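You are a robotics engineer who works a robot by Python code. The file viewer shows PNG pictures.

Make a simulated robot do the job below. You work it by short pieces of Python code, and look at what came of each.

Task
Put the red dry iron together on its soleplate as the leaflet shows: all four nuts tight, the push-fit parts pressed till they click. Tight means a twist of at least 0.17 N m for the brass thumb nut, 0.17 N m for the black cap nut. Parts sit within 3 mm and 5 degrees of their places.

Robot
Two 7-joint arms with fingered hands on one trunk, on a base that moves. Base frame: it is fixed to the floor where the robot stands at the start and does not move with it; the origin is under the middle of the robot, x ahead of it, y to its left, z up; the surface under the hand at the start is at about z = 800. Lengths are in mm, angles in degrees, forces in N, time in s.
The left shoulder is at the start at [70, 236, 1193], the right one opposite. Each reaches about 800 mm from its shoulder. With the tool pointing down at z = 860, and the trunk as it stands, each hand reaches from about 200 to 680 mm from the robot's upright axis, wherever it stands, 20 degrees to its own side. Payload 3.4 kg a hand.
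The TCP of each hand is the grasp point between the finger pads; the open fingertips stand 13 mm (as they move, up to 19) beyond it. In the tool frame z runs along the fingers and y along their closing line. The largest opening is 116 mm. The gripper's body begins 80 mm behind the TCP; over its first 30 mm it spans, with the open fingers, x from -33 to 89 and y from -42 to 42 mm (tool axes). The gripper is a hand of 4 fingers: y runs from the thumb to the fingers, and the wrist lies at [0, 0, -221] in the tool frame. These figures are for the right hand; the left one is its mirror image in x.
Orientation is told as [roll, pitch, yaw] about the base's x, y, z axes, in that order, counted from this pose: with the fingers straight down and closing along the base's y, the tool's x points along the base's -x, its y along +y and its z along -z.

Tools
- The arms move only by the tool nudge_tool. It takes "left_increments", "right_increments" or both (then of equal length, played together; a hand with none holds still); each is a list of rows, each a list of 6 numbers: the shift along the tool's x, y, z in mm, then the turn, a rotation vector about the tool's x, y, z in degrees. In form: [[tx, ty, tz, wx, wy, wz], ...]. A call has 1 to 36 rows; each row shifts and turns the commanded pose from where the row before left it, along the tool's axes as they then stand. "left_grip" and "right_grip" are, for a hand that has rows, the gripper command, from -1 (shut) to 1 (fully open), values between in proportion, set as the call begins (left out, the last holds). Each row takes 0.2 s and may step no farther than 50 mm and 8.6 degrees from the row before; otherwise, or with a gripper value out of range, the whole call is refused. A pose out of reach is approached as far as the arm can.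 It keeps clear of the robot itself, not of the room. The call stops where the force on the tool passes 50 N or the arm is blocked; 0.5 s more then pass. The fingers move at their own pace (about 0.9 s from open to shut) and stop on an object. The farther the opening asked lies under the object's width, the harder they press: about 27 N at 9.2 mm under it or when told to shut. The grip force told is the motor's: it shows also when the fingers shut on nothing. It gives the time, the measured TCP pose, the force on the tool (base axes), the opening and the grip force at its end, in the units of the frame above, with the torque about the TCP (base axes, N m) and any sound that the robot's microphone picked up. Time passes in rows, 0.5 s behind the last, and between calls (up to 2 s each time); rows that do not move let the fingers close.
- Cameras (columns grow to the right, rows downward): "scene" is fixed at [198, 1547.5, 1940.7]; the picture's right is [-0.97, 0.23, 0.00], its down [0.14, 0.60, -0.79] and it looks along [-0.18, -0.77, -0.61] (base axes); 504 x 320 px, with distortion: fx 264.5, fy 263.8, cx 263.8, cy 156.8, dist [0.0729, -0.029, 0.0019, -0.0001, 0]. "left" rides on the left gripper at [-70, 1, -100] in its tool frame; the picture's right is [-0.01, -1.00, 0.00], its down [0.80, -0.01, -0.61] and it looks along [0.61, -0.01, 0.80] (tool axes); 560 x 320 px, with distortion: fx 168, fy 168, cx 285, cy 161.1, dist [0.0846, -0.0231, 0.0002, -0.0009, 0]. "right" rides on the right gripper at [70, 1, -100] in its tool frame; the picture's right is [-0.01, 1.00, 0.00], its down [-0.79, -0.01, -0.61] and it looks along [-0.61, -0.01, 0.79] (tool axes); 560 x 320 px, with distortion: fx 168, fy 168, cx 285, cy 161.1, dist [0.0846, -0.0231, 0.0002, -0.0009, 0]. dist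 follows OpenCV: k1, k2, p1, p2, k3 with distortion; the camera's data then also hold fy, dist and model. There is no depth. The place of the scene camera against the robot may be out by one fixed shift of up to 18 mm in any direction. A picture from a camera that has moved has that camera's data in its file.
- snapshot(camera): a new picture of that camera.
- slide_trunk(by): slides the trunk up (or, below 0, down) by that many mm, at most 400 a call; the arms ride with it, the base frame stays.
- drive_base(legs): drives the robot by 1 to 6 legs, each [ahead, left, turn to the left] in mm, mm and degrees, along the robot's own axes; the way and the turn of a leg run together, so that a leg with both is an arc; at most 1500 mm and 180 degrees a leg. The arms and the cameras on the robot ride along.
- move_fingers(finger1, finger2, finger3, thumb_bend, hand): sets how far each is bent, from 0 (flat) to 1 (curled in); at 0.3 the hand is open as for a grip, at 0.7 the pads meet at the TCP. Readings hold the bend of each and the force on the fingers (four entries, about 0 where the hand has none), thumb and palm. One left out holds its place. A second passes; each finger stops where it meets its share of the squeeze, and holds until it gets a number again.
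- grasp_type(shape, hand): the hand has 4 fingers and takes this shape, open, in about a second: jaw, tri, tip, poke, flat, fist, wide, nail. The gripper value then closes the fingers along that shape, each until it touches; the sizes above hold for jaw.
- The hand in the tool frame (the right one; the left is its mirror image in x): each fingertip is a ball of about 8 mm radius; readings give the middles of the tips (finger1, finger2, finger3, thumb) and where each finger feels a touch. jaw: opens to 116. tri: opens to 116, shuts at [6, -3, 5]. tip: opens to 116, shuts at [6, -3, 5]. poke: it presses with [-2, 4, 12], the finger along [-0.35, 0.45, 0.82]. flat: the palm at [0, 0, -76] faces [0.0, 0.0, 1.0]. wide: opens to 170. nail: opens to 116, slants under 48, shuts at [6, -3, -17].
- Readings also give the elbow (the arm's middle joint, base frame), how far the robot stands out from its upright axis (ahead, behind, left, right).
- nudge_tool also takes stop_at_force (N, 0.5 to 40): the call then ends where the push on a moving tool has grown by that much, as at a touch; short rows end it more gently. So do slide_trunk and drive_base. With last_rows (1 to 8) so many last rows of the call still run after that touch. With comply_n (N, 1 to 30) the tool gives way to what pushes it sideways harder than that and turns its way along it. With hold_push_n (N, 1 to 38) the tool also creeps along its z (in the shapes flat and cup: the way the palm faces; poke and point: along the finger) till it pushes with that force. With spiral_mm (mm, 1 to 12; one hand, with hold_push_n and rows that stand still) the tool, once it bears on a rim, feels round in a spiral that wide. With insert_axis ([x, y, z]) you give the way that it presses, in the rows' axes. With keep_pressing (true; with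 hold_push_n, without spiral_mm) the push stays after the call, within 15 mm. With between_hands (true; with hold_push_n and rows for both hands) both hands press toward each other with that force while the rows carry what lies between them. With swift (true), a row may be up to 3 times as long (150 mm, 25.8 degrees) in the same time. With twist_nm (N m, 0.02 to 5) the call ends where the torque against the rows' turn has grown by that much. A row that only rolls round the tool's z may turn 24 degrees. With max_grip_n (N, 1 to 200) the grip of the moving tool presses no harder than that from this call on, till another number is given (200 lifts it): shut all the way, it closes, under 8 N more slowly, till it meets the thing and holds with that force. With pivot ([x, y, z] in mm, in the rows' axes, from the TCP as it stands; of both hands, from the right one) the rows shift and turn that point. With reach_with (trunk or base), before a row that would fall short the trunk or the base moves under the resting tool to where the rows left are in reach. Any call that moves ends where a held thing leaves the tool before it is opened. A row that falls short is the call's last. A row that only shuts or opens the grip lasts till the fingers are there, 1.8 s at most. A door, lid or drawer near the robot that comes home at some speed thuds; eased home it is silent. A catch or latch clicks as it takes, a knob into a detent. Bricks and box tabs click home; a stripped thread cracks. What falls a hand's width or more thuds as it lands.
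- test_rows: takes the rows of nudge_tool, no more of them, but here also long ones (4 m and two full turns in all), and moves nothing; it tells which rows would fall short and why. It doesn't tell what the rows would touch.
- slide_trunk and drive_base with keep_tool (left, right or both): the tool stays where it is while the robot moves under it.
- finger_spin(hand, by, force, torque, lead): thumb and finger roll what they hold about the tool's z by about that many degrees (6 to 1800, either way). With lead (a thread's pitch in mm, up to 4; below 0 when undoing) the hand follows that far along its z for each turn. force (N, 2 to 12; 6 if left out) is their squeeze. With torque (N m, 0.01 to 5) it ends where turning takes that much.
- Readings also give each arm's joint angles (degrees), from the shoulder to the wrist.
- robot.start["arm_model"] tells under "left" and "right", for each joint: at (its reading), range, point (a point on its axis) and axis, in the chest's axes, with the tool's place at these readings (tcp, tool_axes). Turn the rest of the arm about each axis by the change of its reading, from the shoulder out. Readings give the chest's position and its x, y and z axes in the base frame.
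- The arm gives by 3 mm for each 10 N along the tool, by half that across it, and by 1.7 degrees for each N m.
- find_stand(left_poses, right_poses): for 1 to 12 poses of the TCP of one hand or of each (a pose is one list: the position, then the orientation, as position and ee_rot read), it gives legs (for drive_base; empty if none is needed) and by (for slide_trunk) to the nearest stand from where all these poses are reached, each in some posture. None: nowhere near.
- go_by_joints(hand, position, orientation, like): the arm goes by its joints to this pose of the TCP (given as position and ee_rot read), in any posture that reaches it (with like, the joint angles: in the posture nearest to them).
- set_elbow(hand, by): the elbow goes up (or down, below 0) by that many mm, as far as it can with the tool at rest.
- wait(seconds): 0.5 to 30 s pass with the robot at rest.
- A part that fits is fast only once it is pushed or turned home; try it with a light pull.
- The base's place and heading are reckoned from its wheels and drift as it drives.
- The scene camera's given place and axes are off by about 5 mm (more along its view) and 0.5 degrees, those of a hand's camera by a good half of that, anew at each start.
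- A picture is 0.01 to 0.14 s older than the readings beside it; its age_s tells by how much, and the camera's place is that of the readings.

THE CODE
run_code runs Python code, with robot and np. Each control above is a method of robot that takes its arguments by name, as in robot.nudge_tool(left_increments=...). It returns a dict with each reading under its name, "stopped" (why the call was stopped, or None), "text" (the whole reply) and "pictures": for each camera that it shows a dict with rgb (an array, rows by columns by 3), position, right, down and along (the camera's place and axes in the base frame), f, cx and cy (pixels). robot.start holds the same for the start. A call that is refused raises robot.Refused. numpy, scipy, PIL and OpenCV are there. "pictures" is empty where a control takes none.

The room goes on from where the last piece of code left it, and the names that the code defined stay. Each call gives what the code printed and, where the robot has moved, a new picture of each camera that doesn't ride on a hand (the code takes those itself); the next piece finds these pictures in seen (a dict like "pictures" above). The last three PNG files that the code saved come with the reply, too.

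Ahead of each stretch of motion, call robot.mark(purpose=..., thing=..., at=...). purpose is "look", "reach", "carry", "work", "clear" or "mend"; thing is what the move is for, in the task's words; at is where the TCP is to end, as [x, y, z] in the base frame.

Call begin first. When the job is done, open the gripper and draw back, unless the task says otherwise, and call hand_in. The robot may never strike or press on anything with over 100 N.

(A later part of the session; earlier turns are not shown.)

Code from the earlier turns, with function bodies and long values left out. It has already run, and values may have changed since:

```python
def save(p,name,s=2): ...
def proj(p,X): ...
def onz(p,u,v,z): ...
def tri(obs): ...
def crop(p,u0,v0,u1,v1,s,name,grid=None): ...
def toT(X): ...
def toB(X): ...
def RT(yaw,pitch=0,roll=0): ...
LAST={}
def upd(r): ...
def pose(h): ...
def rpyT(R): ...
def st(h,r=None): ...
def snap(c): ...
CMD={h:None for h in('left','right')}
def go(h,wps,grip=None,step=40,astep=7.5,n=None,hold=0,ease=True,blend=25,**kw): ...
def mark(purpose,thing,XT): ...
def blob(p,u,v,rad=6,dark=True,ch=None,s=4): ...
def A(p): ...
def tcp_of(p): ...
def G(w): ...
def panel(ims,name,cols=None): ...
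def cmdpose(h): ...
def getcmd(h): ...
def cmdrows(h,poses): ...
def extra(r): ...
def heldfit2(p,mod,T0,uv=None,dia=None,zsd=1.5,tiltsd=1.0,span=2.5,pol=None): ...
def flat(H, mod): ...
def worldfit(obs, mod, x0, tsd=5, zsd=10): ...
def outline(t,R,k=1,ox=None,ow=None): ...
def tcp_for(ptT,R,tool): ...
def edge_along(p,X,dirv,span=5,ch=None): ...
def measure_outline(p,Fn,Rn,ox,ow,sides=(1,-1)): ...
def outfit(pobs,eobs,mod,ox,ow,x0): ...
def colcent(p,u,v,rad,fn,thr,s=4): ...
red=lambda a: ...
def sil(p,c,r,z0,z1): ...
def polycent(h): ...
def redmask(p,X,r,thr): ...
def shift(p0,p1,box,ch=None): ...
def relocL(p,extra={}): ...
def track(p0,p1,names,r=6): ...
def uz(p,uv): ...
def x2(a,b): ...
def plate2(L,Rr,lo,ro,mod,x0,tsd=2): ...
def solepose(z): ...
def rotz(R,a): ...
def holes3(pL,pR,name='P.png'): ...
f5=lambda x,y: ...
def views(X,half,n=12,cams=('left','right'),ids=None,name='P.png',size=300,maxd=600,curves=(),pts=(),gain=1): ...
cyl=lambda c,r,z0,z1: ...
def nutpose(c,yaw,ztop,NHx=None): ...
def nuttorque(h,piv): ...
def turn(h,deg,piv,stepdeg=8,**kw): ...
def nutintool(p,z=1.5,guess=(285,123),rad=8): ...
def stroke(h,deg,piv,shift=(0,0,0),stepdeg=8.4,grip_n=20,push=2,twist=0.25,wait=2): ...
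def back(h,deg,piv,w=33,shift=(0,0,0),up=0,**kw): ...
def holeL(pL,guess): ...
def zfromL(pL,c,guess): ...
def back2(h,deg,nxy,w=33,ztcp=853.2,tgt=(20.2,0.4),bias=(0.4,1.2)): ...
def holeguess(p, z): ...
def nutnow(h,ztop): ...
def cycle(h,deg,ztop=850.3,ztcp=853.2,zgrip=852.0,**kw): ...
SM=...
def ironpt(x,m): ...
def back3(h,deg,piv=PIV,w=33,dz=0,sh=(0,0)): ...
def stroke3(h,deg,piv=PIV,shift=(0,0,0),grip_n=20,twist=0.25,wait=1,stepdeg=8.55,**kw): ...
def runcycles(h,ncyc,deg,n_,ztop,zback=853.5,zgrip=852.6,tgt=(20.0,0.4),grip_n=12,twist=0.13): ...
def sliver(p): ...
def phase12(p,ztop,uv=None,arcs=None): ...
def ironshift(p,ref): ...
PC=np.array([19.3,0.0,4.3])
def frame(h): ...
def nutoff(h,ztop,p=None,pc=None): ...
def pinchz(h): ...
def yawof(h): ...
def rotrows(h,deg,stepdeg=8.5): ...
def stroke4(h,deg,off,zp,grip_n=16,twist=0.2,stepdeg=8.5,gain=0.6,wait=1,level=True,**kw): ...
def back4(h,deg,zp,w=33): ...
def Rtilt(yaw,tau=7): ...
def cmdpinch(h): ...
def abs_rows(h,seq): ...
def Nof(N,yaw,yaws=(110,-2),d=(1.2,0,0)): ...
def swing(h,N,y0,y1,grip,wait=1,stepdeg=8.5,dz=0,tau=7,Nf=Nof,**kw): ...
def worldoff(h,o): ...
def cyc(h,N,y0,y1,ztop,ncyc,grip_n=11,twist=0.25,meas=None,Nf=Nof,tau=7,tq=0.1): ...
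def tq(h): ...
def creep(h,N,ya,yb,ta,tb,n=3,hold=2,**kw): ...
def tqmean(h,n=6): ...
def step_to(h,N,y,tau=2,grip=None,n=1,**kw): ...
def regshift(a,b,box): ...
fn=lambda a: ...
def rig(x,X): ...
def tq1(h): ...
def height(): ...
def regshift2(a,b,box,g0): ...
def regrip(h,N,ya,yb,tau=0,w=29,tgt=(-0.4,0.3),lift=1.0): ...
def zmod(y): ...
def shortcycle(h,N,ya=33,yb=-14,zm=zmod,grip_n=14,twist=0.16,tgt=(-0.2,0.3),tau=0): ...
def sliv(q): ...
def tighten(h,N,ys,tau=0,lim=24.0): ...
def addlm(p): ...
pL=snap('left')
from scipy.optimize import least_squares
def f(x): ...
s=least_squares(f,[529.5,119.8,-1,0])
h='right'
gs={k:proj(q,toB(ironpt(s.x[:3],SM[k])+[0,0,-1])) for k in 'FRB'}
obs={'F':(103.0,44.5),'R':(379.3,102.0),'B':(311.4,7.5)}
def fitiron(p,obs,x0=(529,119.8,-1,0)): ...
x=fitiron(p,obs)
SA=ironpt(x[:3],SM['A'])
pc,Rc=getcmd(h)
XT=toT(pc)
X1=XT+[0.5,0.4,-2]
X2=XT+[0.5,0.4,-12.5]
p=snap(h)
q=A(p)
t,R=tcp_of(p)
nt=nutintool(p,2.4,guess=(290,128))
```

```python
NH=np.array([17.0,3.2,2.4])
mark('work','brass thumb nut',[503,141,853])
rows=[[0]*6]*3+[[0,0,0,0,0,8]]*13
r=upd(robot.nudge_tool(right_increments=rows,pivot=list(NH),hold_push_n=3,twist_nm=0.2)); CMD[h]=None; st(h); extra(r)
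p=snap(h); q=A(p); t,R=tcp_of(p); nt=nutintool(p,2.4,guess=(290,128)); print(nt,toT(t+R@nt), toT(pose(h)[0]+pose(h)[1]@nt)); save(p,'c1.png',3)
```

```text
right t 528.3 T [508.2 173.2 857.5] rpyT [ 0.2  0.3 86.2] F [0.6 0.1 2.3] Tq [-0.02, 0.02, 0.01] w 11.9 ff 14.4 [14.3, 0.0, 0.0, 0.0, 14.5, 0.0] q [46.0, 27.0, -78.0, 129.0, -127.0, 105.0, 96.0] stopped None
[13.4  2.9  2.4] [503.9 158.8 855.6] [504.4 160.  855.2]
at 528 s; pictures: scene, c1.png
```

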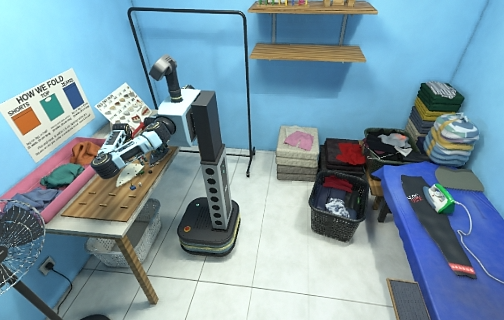

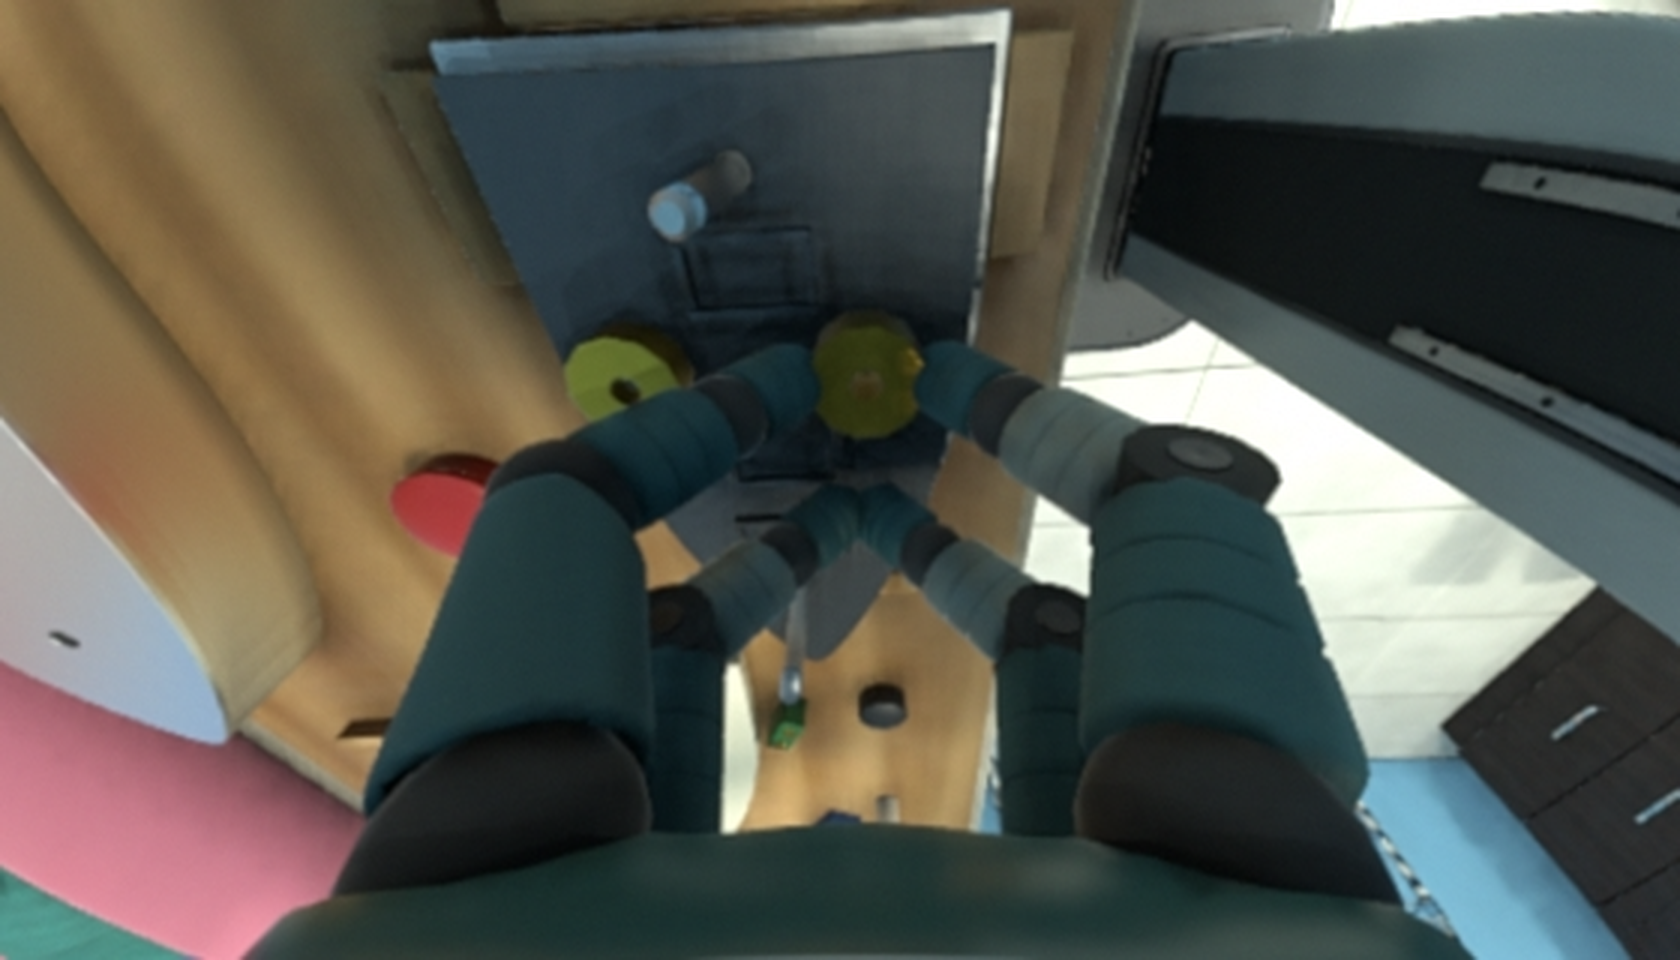

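```python
gs={'R':(225,71),'F':(263.5,229),'B':(208,130),'N':(288.5,128)}
panel([crop(p,gs[k][0]-15,max(0,gs[k][1]-15),gs[k][0]+15,max(0,gs[k][1]-15)+30,16,None,5) for k in 'RFBN'],'c1.png',4)
pl=snap('left'); crop(pl,235,195,295,250,18,'c2.png',5)
```

```text
at 528 s; pictures: c1.png, c2.png
```

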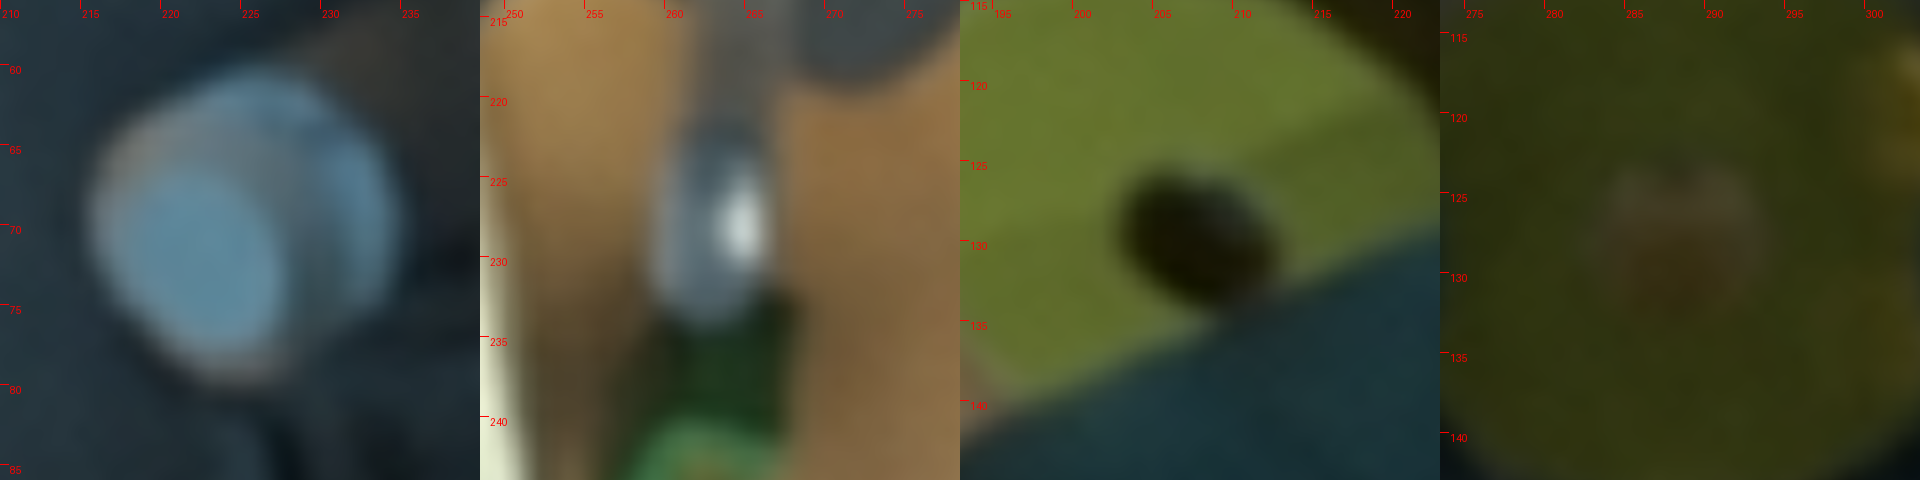

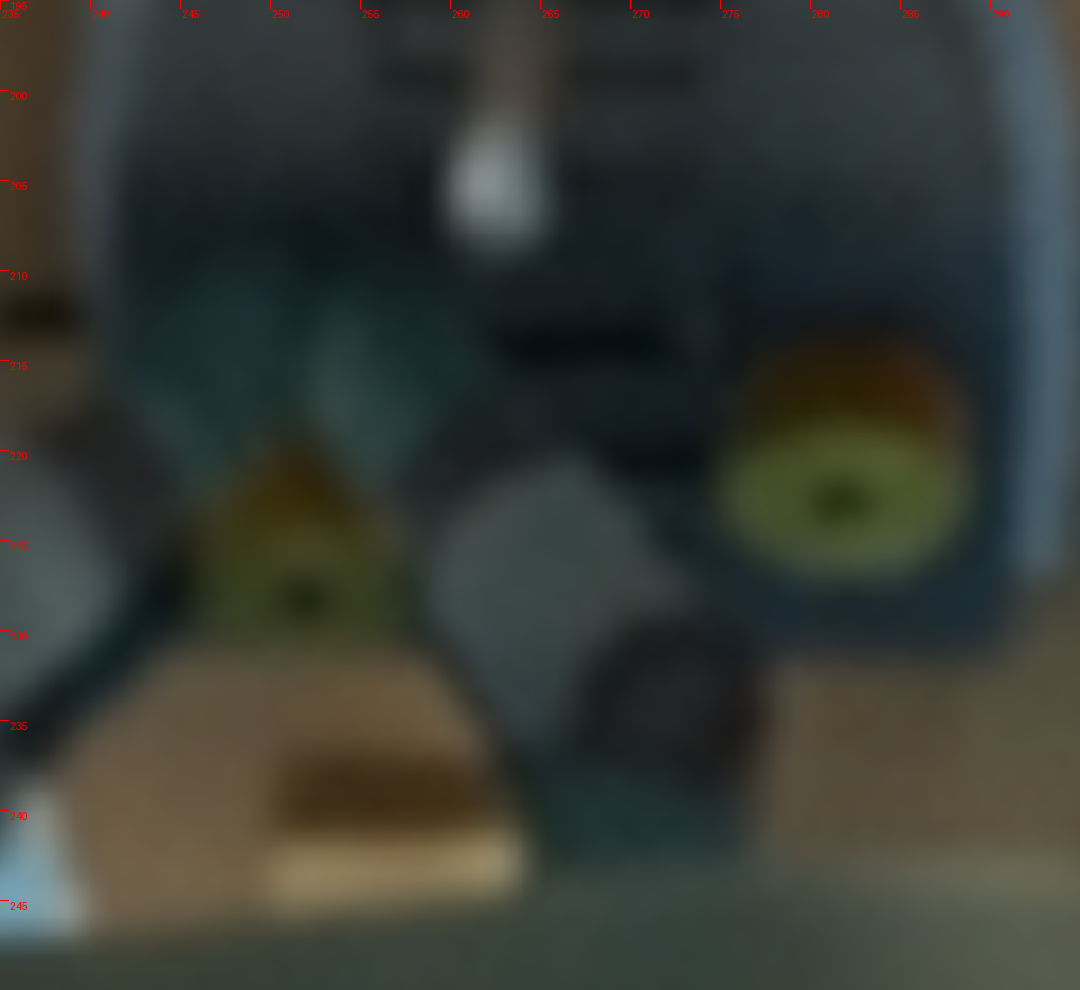

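```python
SM['Bn']=np.array([28.9,37.9,849.0])
x=fitiron(p,{'R':(222.8,72.0),'F':(262.5,232.5),'Bn':(207.8,129.8)}); SA=ironpt(x[:3],SM['A']); print('A',SA)
for z in (852,854,856): print(z,toT(onz(A(p),288.3,128.3,z+x[3])))
uA=blob(pl,251.8,228,4); uB=blob(pl,281.7,222.7,4); print(uA,uB)
print('B',toT(tri([(A(p),207.8,129.8),(A(pl),*uB)])[0]) if isinstance(tri([(A(p),207.8,129.8),(A(pl),*uB)]),tuple) else toT(tri([(A(p),207.8,129.8),(A(pl),*uB)])))
r_=tri([(A(p),288.3,128.3),(A(pl),*uA)]); print('A',toT(r_[0] if isinstance(r_,tuple) else r_))
```

```text
iron [528.2 117.2  -1.2   0.8] res [-0.4  0.2 -0.3  0.5  0.9 -0.7]
A [500.2 155.7 845.3]
852 [504.1 156.1 852.8]
854 [504.  155.1 854.8]
856 [504.  154.1 856.8]
(251.89506240358924, 228.2911261118384) (281.59383738016714, 222.84809059520887)
B [558.8 155.8 848. ]
A [504.  154.  857.1]
at 528 s; pictures: none, as the robot has not moved
```

```python
print('B before/after',blob(pL,282,222.3,4),uB, blob(pL,263,205,5,dark=False),blob(pl,263,205,5,dark=False))
pc,Rc=getcmd(h); XT=toT(pc); print(XT,rpyT(Rc))
R86=RT(86)
mark('mend','brass thumb nut',XT+[-3,2,1])
r=go(h,[(XT+[-0.3,0.2,1.8],R86),(XT+[-3.0,2.1,1.8],R86)],n=3,ease=False)
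p=snap(h); pl=snap('left')
gs={'R':(220,71),'F':(260,229),'B':(204,130),'N':(288.5,128)}
panel([crop(p,gs[k][0]-15,max(0,gs[k][1]-15),gs[k][0]+15,max(0,gs[k][1]-15)+30,16,None,5) for k in 'RFBN'],'c1.png',4)
crop(pl,235,195,295,250,18,'c2.png',5)
```

```text
B before/after (281.14423647654013, 222.69907558739223) (281.59383738016714, 222.84809059520887) (262.5173387840802, 205.0709382343258) (262.4835457500907, 204.88575783888936)
[507.9 173.1 856.5] [ 0.  0. 86.]
right t 529.4 T [505.8 177.  859. ] rpyT [-0.2 -0.2 85.5] F [-0.2 -0.2 -0.6] Tq [-0.03, -0.03, 0.0] w 11.9 ff 14.1 [14.1, 0.0, 0.1, 0.1, 13.9, 0.0] q [51.0, 28.0, -82.0, 130.0, -125.0, 102.0, 100.0] stopped None
at 529 s; pictures: scene, c1.png, c2.png
```

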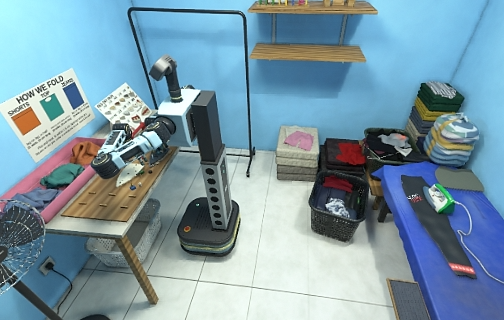

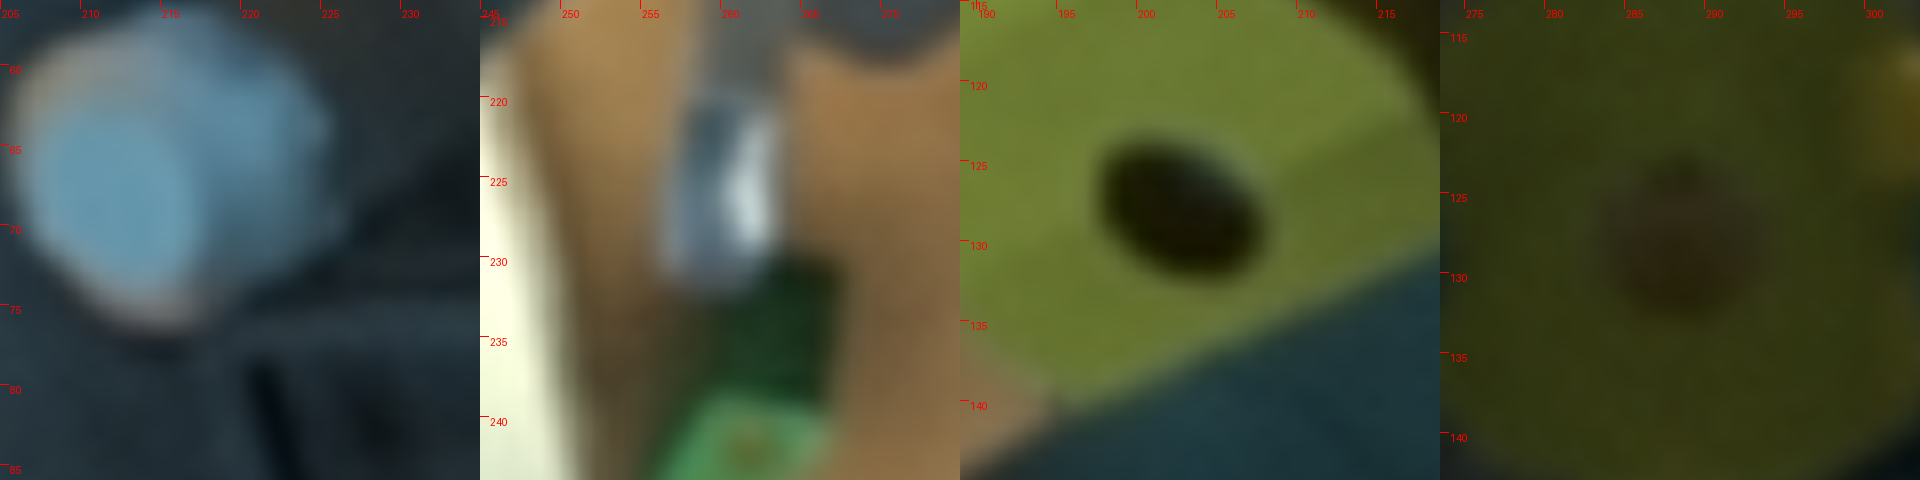

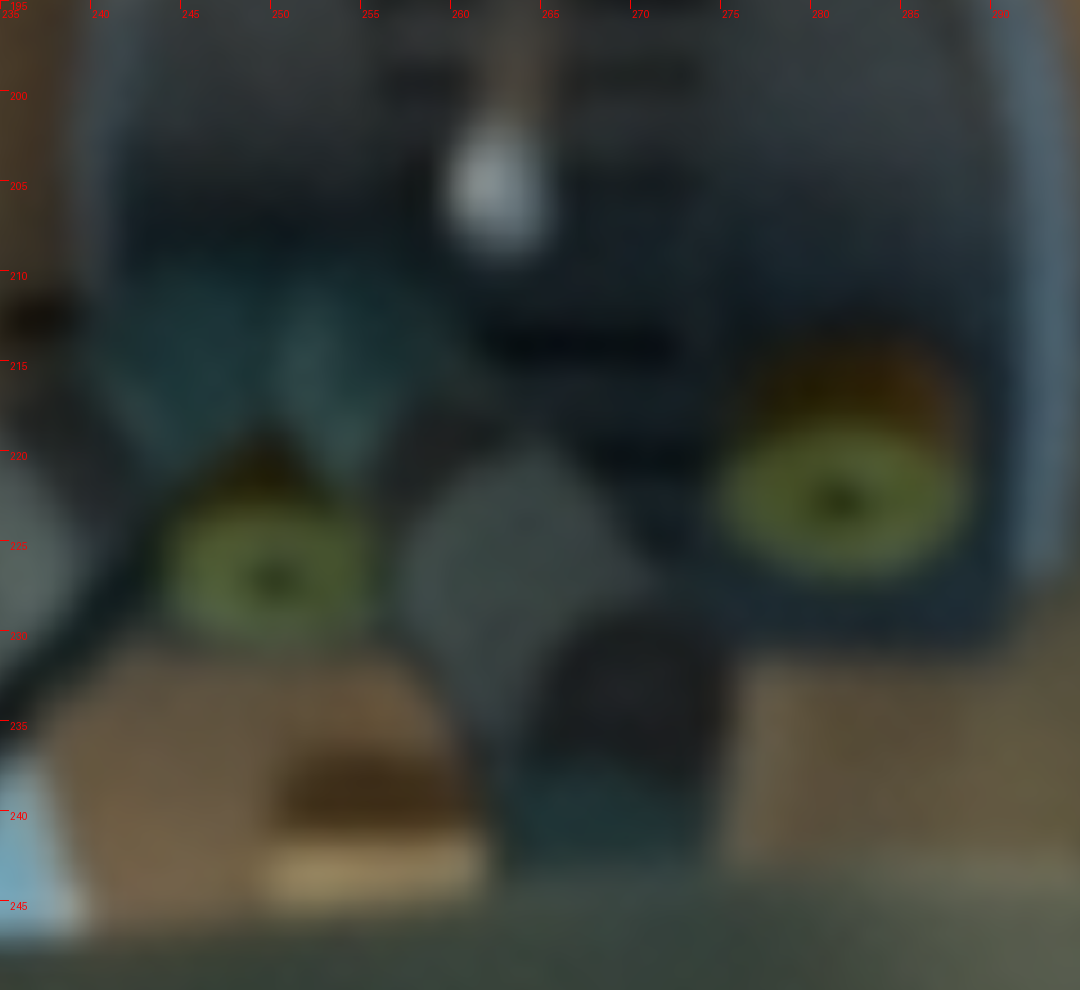

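```python
x=fitiron(p,{'R':(212.3,68.5),'F':(259.8,230.3),'Bn':(202.8,128.2)}); SA=ironpt(x[:3],SM['A']); print('A',SA,'B',ironpt(x[:3],SM['Bn']))
uA=blob(pl,250,227,4); uB=blob(pl,281.7,222.7,4); print(uA,uB)
T_=lambda r_: toT(r_[0] if isinstance(r_,tuple) else r_)
nB=T_(tri([(A(p),202.8,128.2),(A(pl),*uB)])); nA=T_(tri([(A(p),288.3,128.3),(A(pl),*uA)])); print(nB,nA,nA-nB, 'want',ironpt(x[:3],SM['A'])-ironpt(x[:3],SM['B']))
t,R=tcp_of(p); print(R.T@(toB(nA)-t))
```

```text
iron [527.6 119.3  -1.    0.9] res [-0.5  0.3 -0.3  0.6  1.1 -1. ]
A [499.4 157.8 845.3] B [557.1 156.7 849. ]
(250.41980733978087, 227.23856591526723) (281.4475203840431, 222.90997307394085)
[558.2 157.8 849.2] [501.  157.8 857.3] [-57.2   0.1   8.1] want [-57.8   1.    0. ]
[18.3  1.6  1.1]
at 529 s; pictures: none, as the robot has not moved
```

```python
pc,Rc=getcmd(h); XT=toT(pc); print(XT)
mark('carry','brass thumb nut',XT+[-1,0.3,-7])
r=go(h,[(XT+[-0.8,0.3,-0.5],R86),(XT+[-0.8,0.3,-9],R86)],n=7,ease=False,stop_at_force=2.5)
p=snap(h); pl=snap('left')
panel([crop(p,180,40,330,160,6,None,10),crop(pl,235,195,295,243,15,None,5)],'c1.png',2)
```

```text
[504.5 175.2 857.4]
right t 531.0 T [504.6 177.  854.2] rpyT [-0.2 -0.2 85.5] F [ 1.3  0.6 -1. ] Tq [0.01, -0.03, 0.06] w 11.9 ff 14.1 [13.4, 0.0, 0.1, 0.0, 14.3, 0.0] q [50.0, 28.0, -83.0, 130.0, -126.0, 101.0, 100.0] stopped stopped in row 5 (right hand): the force on the tool changed by as much as was asked; the commanded pose now lies on the row's line, as far along as the tool got
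at 531 s; pictures: scene, c1.png
```

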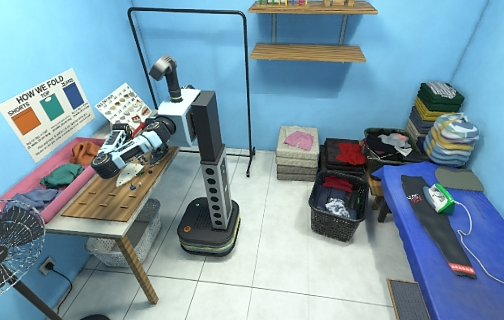

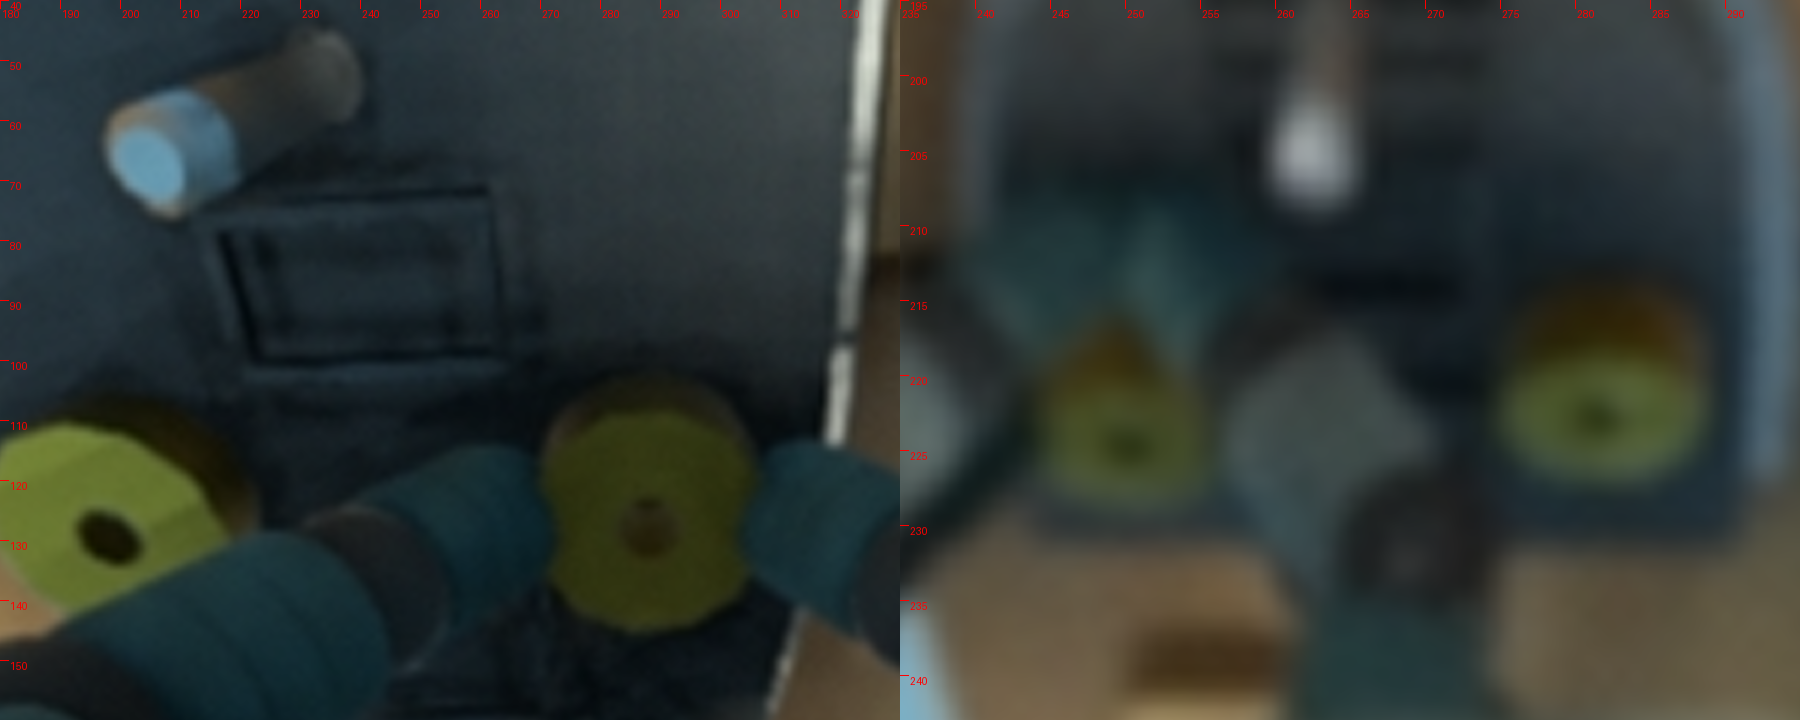

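```python
print(cmdpinch(h), toT(pose(h)[0]+pose(h)[1]@PC))
o,_=nutoff(h,853,p); print(o, worldoff(h,o))
```

```text
[502.  156.4 850. ] [503.1 157.7 849.8]
[-1.9  2.3 -2.5] [-2.1  2.1 -0. ]
at 531 s; pictures: scene
```

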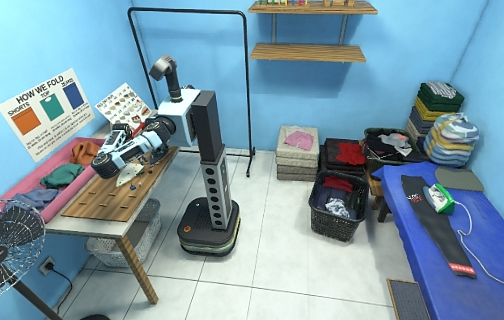

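```python
NA={'hi':np.array([502.3,158.3]),'lo':np.array([499.6,158.5]),'yh':194,'yl':60}
def NfA(N,y):
    w=np.clip((NA['yh']-y)/(NA['yh']-NA['yl']),0,1); return np.r_[NA['hi']*(1-w)+NA['lo']*w,N[2]]
N=np.array([0,0,849.6]); ZT=853
mark('work','brass thumb nut',[484,154,854])
r=swing(h,N,86,194,G(33),wait=1,tau=3,Nf=NfA)
o,p=nutoff(h,ZT); print(o,worldoff(h,o),phase12(p,ZT,uv=p['uvn'])); crop(p,200,50,380,190,6,'c1.png',10)
pl=snap('left'); crop(pl,235,195,295,243,15,'c2.png',5)
```

```text
back t 535.4 pinch [501.7 158.6 848.7] yaw 194.0 turned -108.5 F [-0.5 -0.2 -1.5] nut torque 0.001 [0.0, 0.0, 0.0, 0.0, 0.0, 0.0] q [66.0, 32.0, -96.0, 133.0, -115.0, 91.0, -2.0] None
[-2.1  1.3 -2.9] [-1.8 -1.8  0. ] (np.float64(-166.0), np.float64(16.4), np.float64(2.4), np.float64(0.13))
at 535 s; pictures: scene, c1.png, c2.png
```

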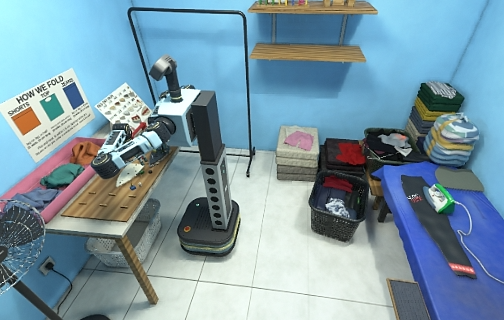

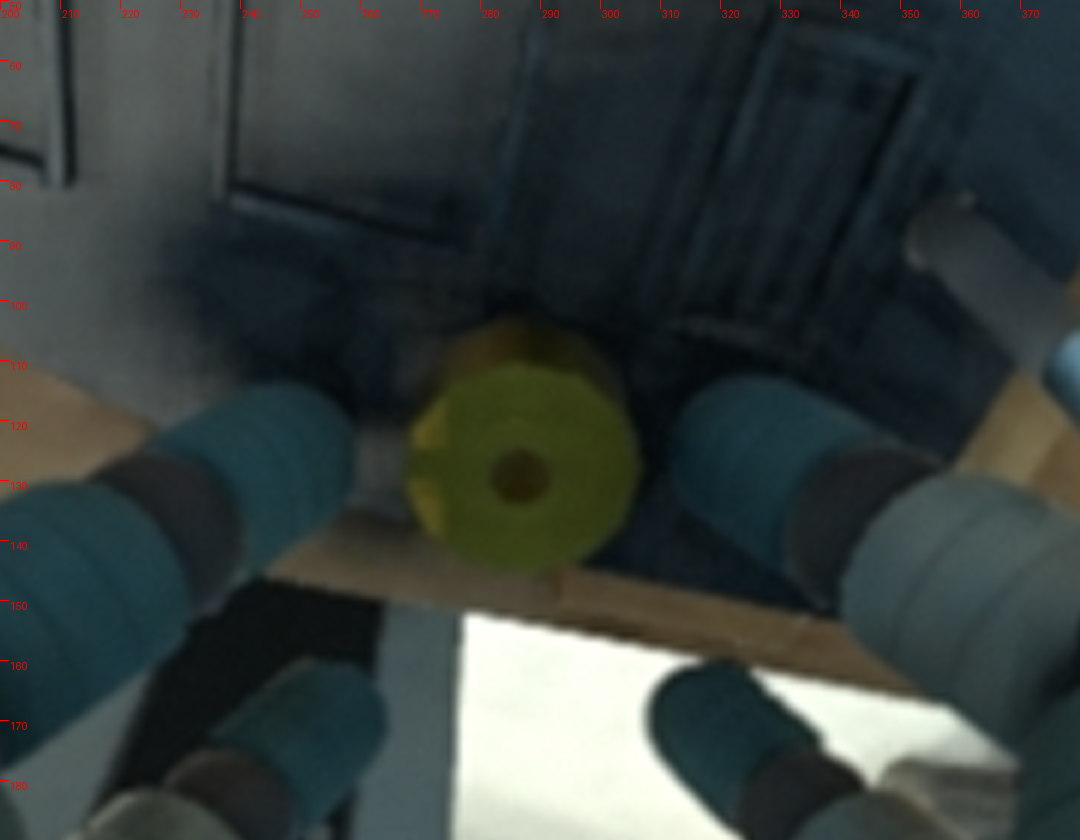

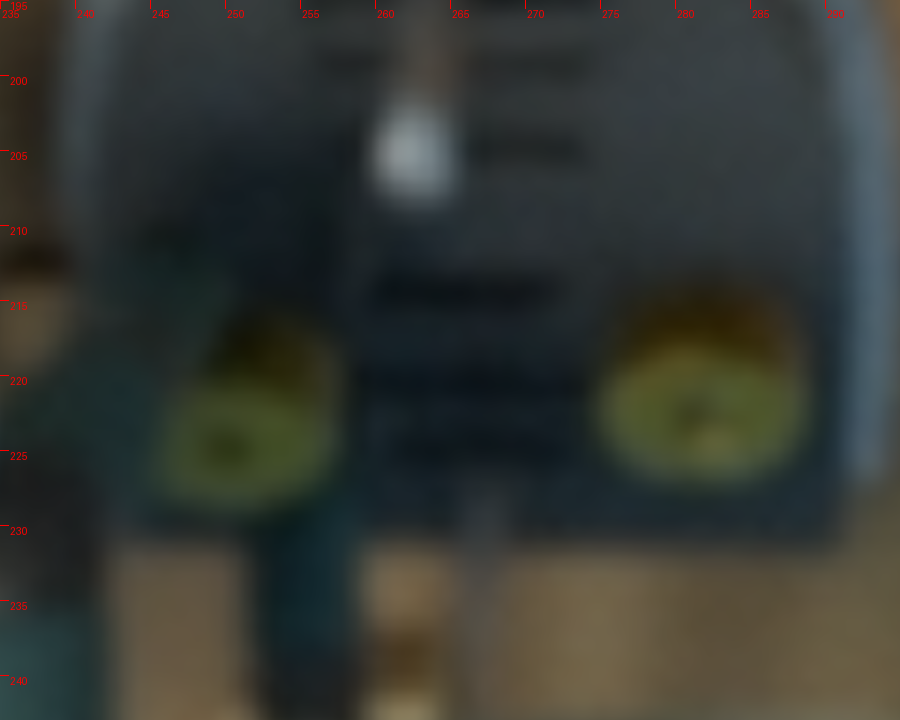

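```python
NA['hi']+=0.7*worldoff(h,o)[:2]; N[2]=850.0
r=swing(h,N,194,58,-1,wait=2,tau=3,Nf=NfA,max_grip_n=12,twist_nm=0.2,hold_push_n=2)
o,p=nutoff(h,ZT); print(o,worldoff(h,o),phase12(p,ZT,uv=p['uvn']),LAST[h+'_touch']); crop(p,200,50,380,190,6,'c1.png',10)
pl=snap('left'); crop(pl,235,195,295,243,15,'c2.png',5)
```

```text
STROKE t 539.7 pinch [500.  161.8 847.2] yaw 71.4 turned 122.6 F [3.2 5.  2. ] nut torque 0.024 [6.0, 0.1, 0.0, 0.1, 9.6, 0.0] q [46.0, 29.0, -80.0, 130.0, -129.0, 100.0, 111.0] stopped in row 19 (right hand): the torque grew by the amount asked; the commanded pose is now the measured one
[ 0.5  5.5 -5.3] [-5.4  1.2  0. ] (np.float64(71.6), np.float64(nan), np.float64(nan), np.float64(nan)) [[18.7, 8.2, 1.8], None, None, [18.9, -12.5, 3.1]]
at 540 s; pictures: scene, c1.png, c2.png
```

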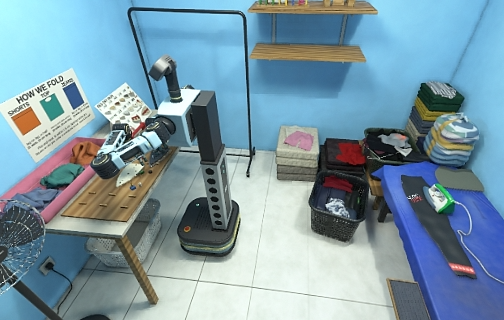

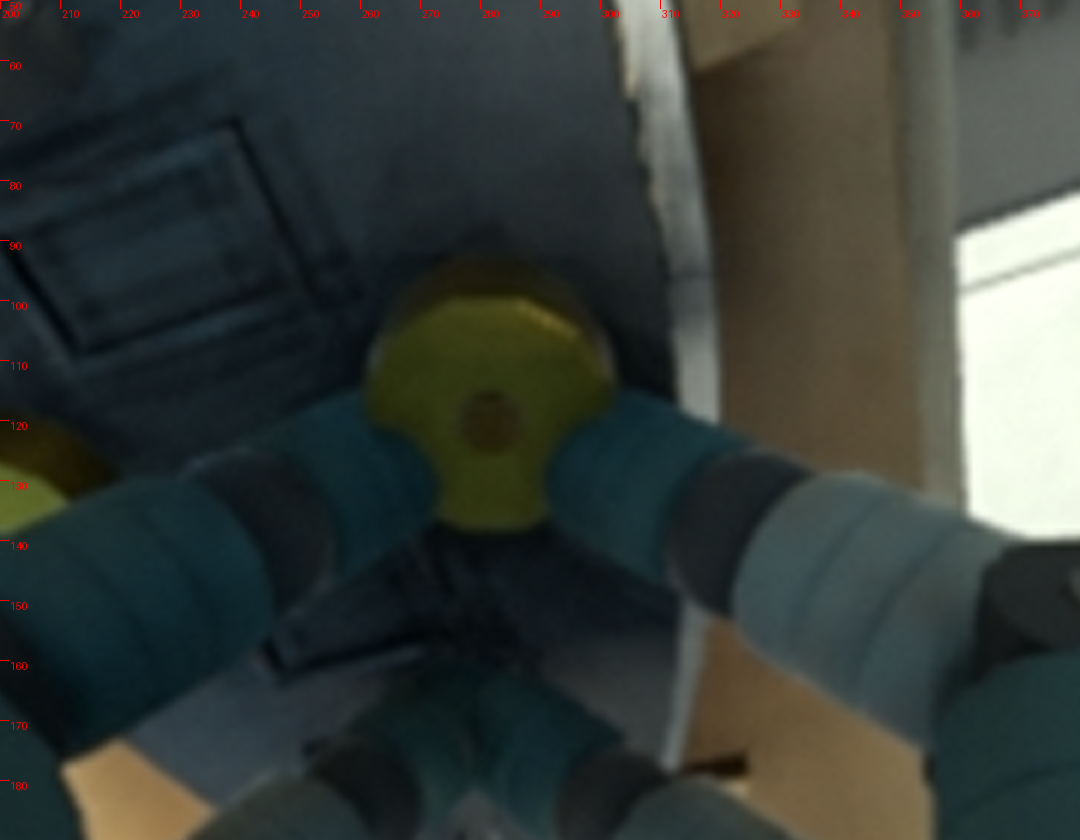

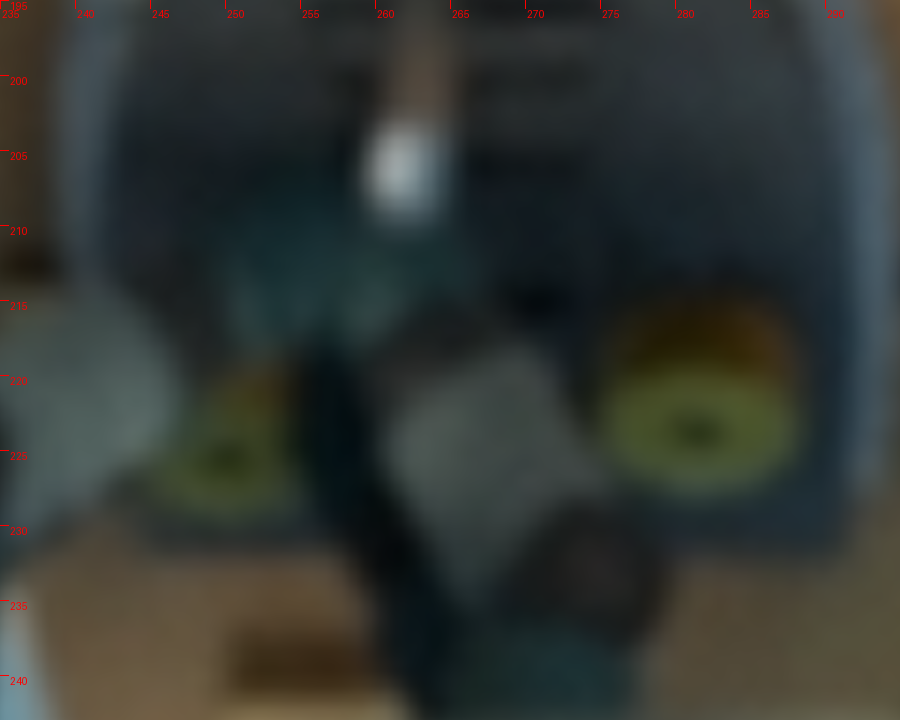

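```python
def nutoff_uv(h,p,uv,ztop):
    t,R=tcp_of(p); c=t+R@PC; X=onz(A(p),*uv,ztop); d=R.T@(X-c); xh,yh,dn=frame(h); p['uvn']=uv
    return np.array([d@xh,d@yh,d@dn])
o=nutoff_uv(h,p,(281.6,120.3),852.7); w=worldoff(h,o); print(o,w,cmdpinch(h),toT(onz(A(p),281.6,120.3,852.7)))
new=cmdpinch(h)[:2]+w[:2]; print(new, NfA(N,71))
dd=new-NfA(N,71)[:2]; print(dd)
```

```text
[ 5.5 -1.7 -5. ] [-0.2 -5.8 -0. ] [500.  161.  845.9] [500.1 157.  852.7]
[499.9 155.2] [499.7 158.4 850. ]
[ 0.2 -3.2]
at 540 s; pictures: scene
```

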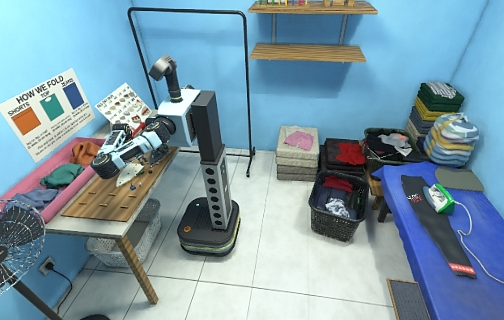

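```python
NA['hi']+=[0,-2.0]; NA['lo']+=[0.2,-2.6]; N[2]=850.3; ZT=852.6
r=swing(h,N,71,194,G(33),wait=1,tau=3,Nf=NfA)
o,p=nutoff(h,ZT); print(o,worldoff(h,o),phase12(p,ZT,uv=p['uvn'])); crop(p,200,50,380,190,6,'c1.png',10)
pl=snap('left'); print(blob(pl,250,225,4),blob(pl,281.5,223.5,4))
```

```text
back t 545.5 pinch [501.1 156.  850.5] yaw 193.9 turned -122.5 F [ 0.5 -0.3 -0.5] nut torque -0.011 [0.1, 0.0, 0.0, 0.0, 0.0, 0.0] q [65.0, 33.0, -96.0, 134.0, -115.0, 91.0, -2.0] None
[-0.8  0.1 -2.5] [-0.8 -0.3  0. ] (np.float64(-166.1), np.float64(27.3), np.float64(13.4), np.float64(0.1))
(250.39676838822908, 225.21857634742102) (281.57166179483534, 223.25424179354397)
at 545 s; pictures: scene, c1.png
```

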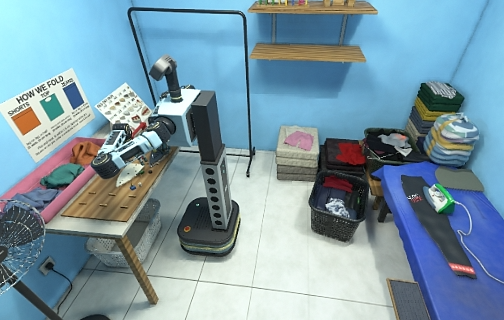

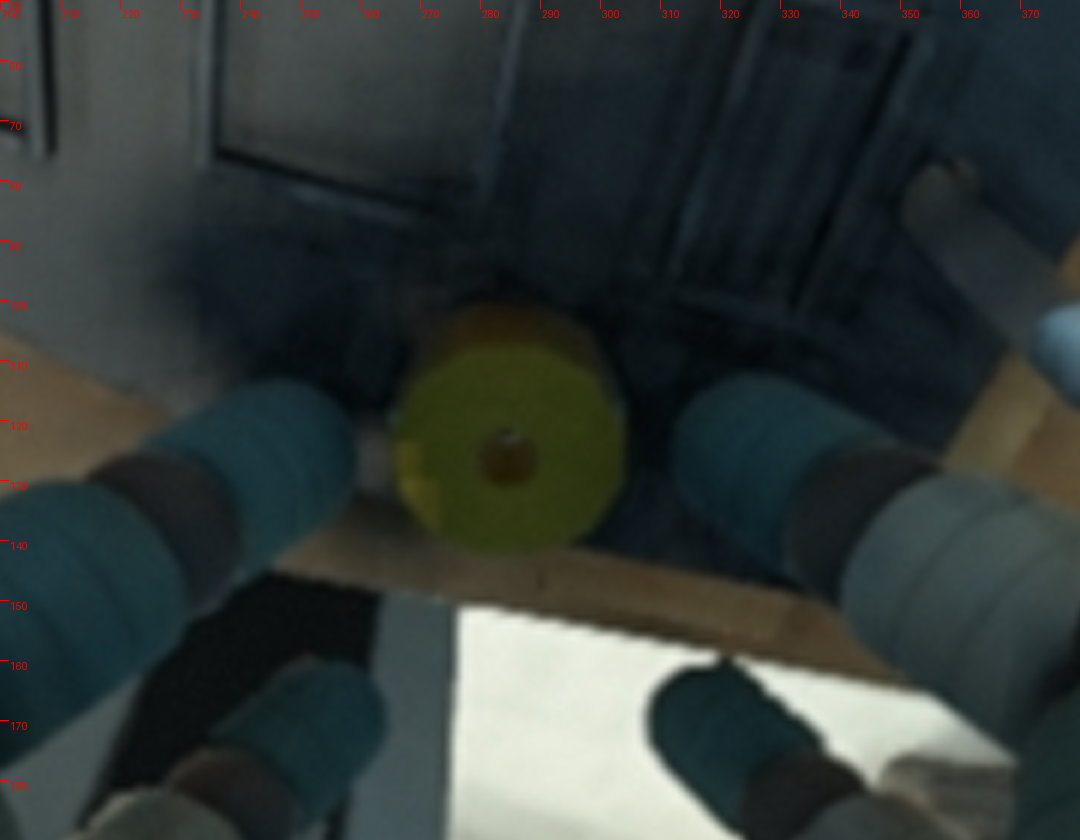

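```python
TURN={'A':120}
def strokeA(grip_n=12,y0=194,y1=57,twist=0.25):
    r=swing(h,N,y0,y1,-1,wait=1,tau=3,Nf=NfA,max_grip_n=grip_n,twist_nm=twist)
    o,p=nutoff(h,ZT); ph=[float(v) for v in phase12(p,ZT,uv=p['uvn'])]; print('   end off',o,ph)
    TURN['A']+=y0-yawof(h)
    if np.hypot(*o[:2])<4 and not r['stopped']: NA['lo']+=0.5*worldoff(h,o-[-0.3,0.3,0])[:2]
    return r,o,p
def backA(y0=194):
    r=swing(h,N,yawof(h),y0,G(32),wait=0,tau=3,Nf=NfA)
    o,p=nutoff(h,ZT); ph=[float(v) for v in phase12(p,ZT,uv=p['uvn'])]; print('   start off',o,ph)
    assert np.hypot(*o[:2])<4.5
    w=worldoff(h,o-[-0.3,0.3,0])[:2]
    if np.hypot(*w)>0.7: NA['hi']+=0.6*w
    return r,o,p
N[2]=850.0
r,o,p=strokeA()
if not r['stopped'] and np.hypot(*o[:2])<4:
    backA(); r,o,p=strokeA()
crop(p,200,50,380,190,6,'c1.png',10); print(NA,TURN)
```

```text
STROKE t 550.4 pinch [499.1 157.1 849.2] yaw 57.0 turned 136.9 F [0.5 2.2 0. ] nut torque -0.015 [11.7, 0.0, 0.1, 0.0, 10.8, 0.1] q [46.0, 30.0, -79.0, 131.0, -129.0, 101.0, 125.0] None
   end off [-0.3 -0.4 -3.3] [56.9, 25.5, 28.6, 0.15]
back t 555.2 pinch [499.8 155.8 848.6] yaw 193.9 turned -136.9 F [-0.4 -0.3  0. ] nut torque 0.023 [0.1, 0.0, 0.0, 0.0, 0.0, 0.0] q [66.0, 33.0, -97.0, 134.0, -115.0, 90.0, -2.0] None
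   start off [-0.  -0.4 -4.3] [-166.1, 24.5, 10.6, 0.08]
STROKE t 560.1 pinch [499.7 155.1 849.9] yaw 57.3 turned 136.6 F [ 2.1 -1.3 -0.2] nut torque 0.014 [8.8, 0.0, 0.1, 0.1, 10.3, 0.0] q [46.0, 30.0, -79.0, 131.0, -129.0, 102.0, 125.0] None
   end off [-0.5 -0.2 -3. ] [57.2, 10.1, 12.8, 0.1]
{'hi': array([501.1, 155.5]), 'lo': array([500.4, 155.7]), 'yh': 194, 'yl': 60} {'A': 393.6839506102047}
at 560 s; pictures: scene, c1.png
```

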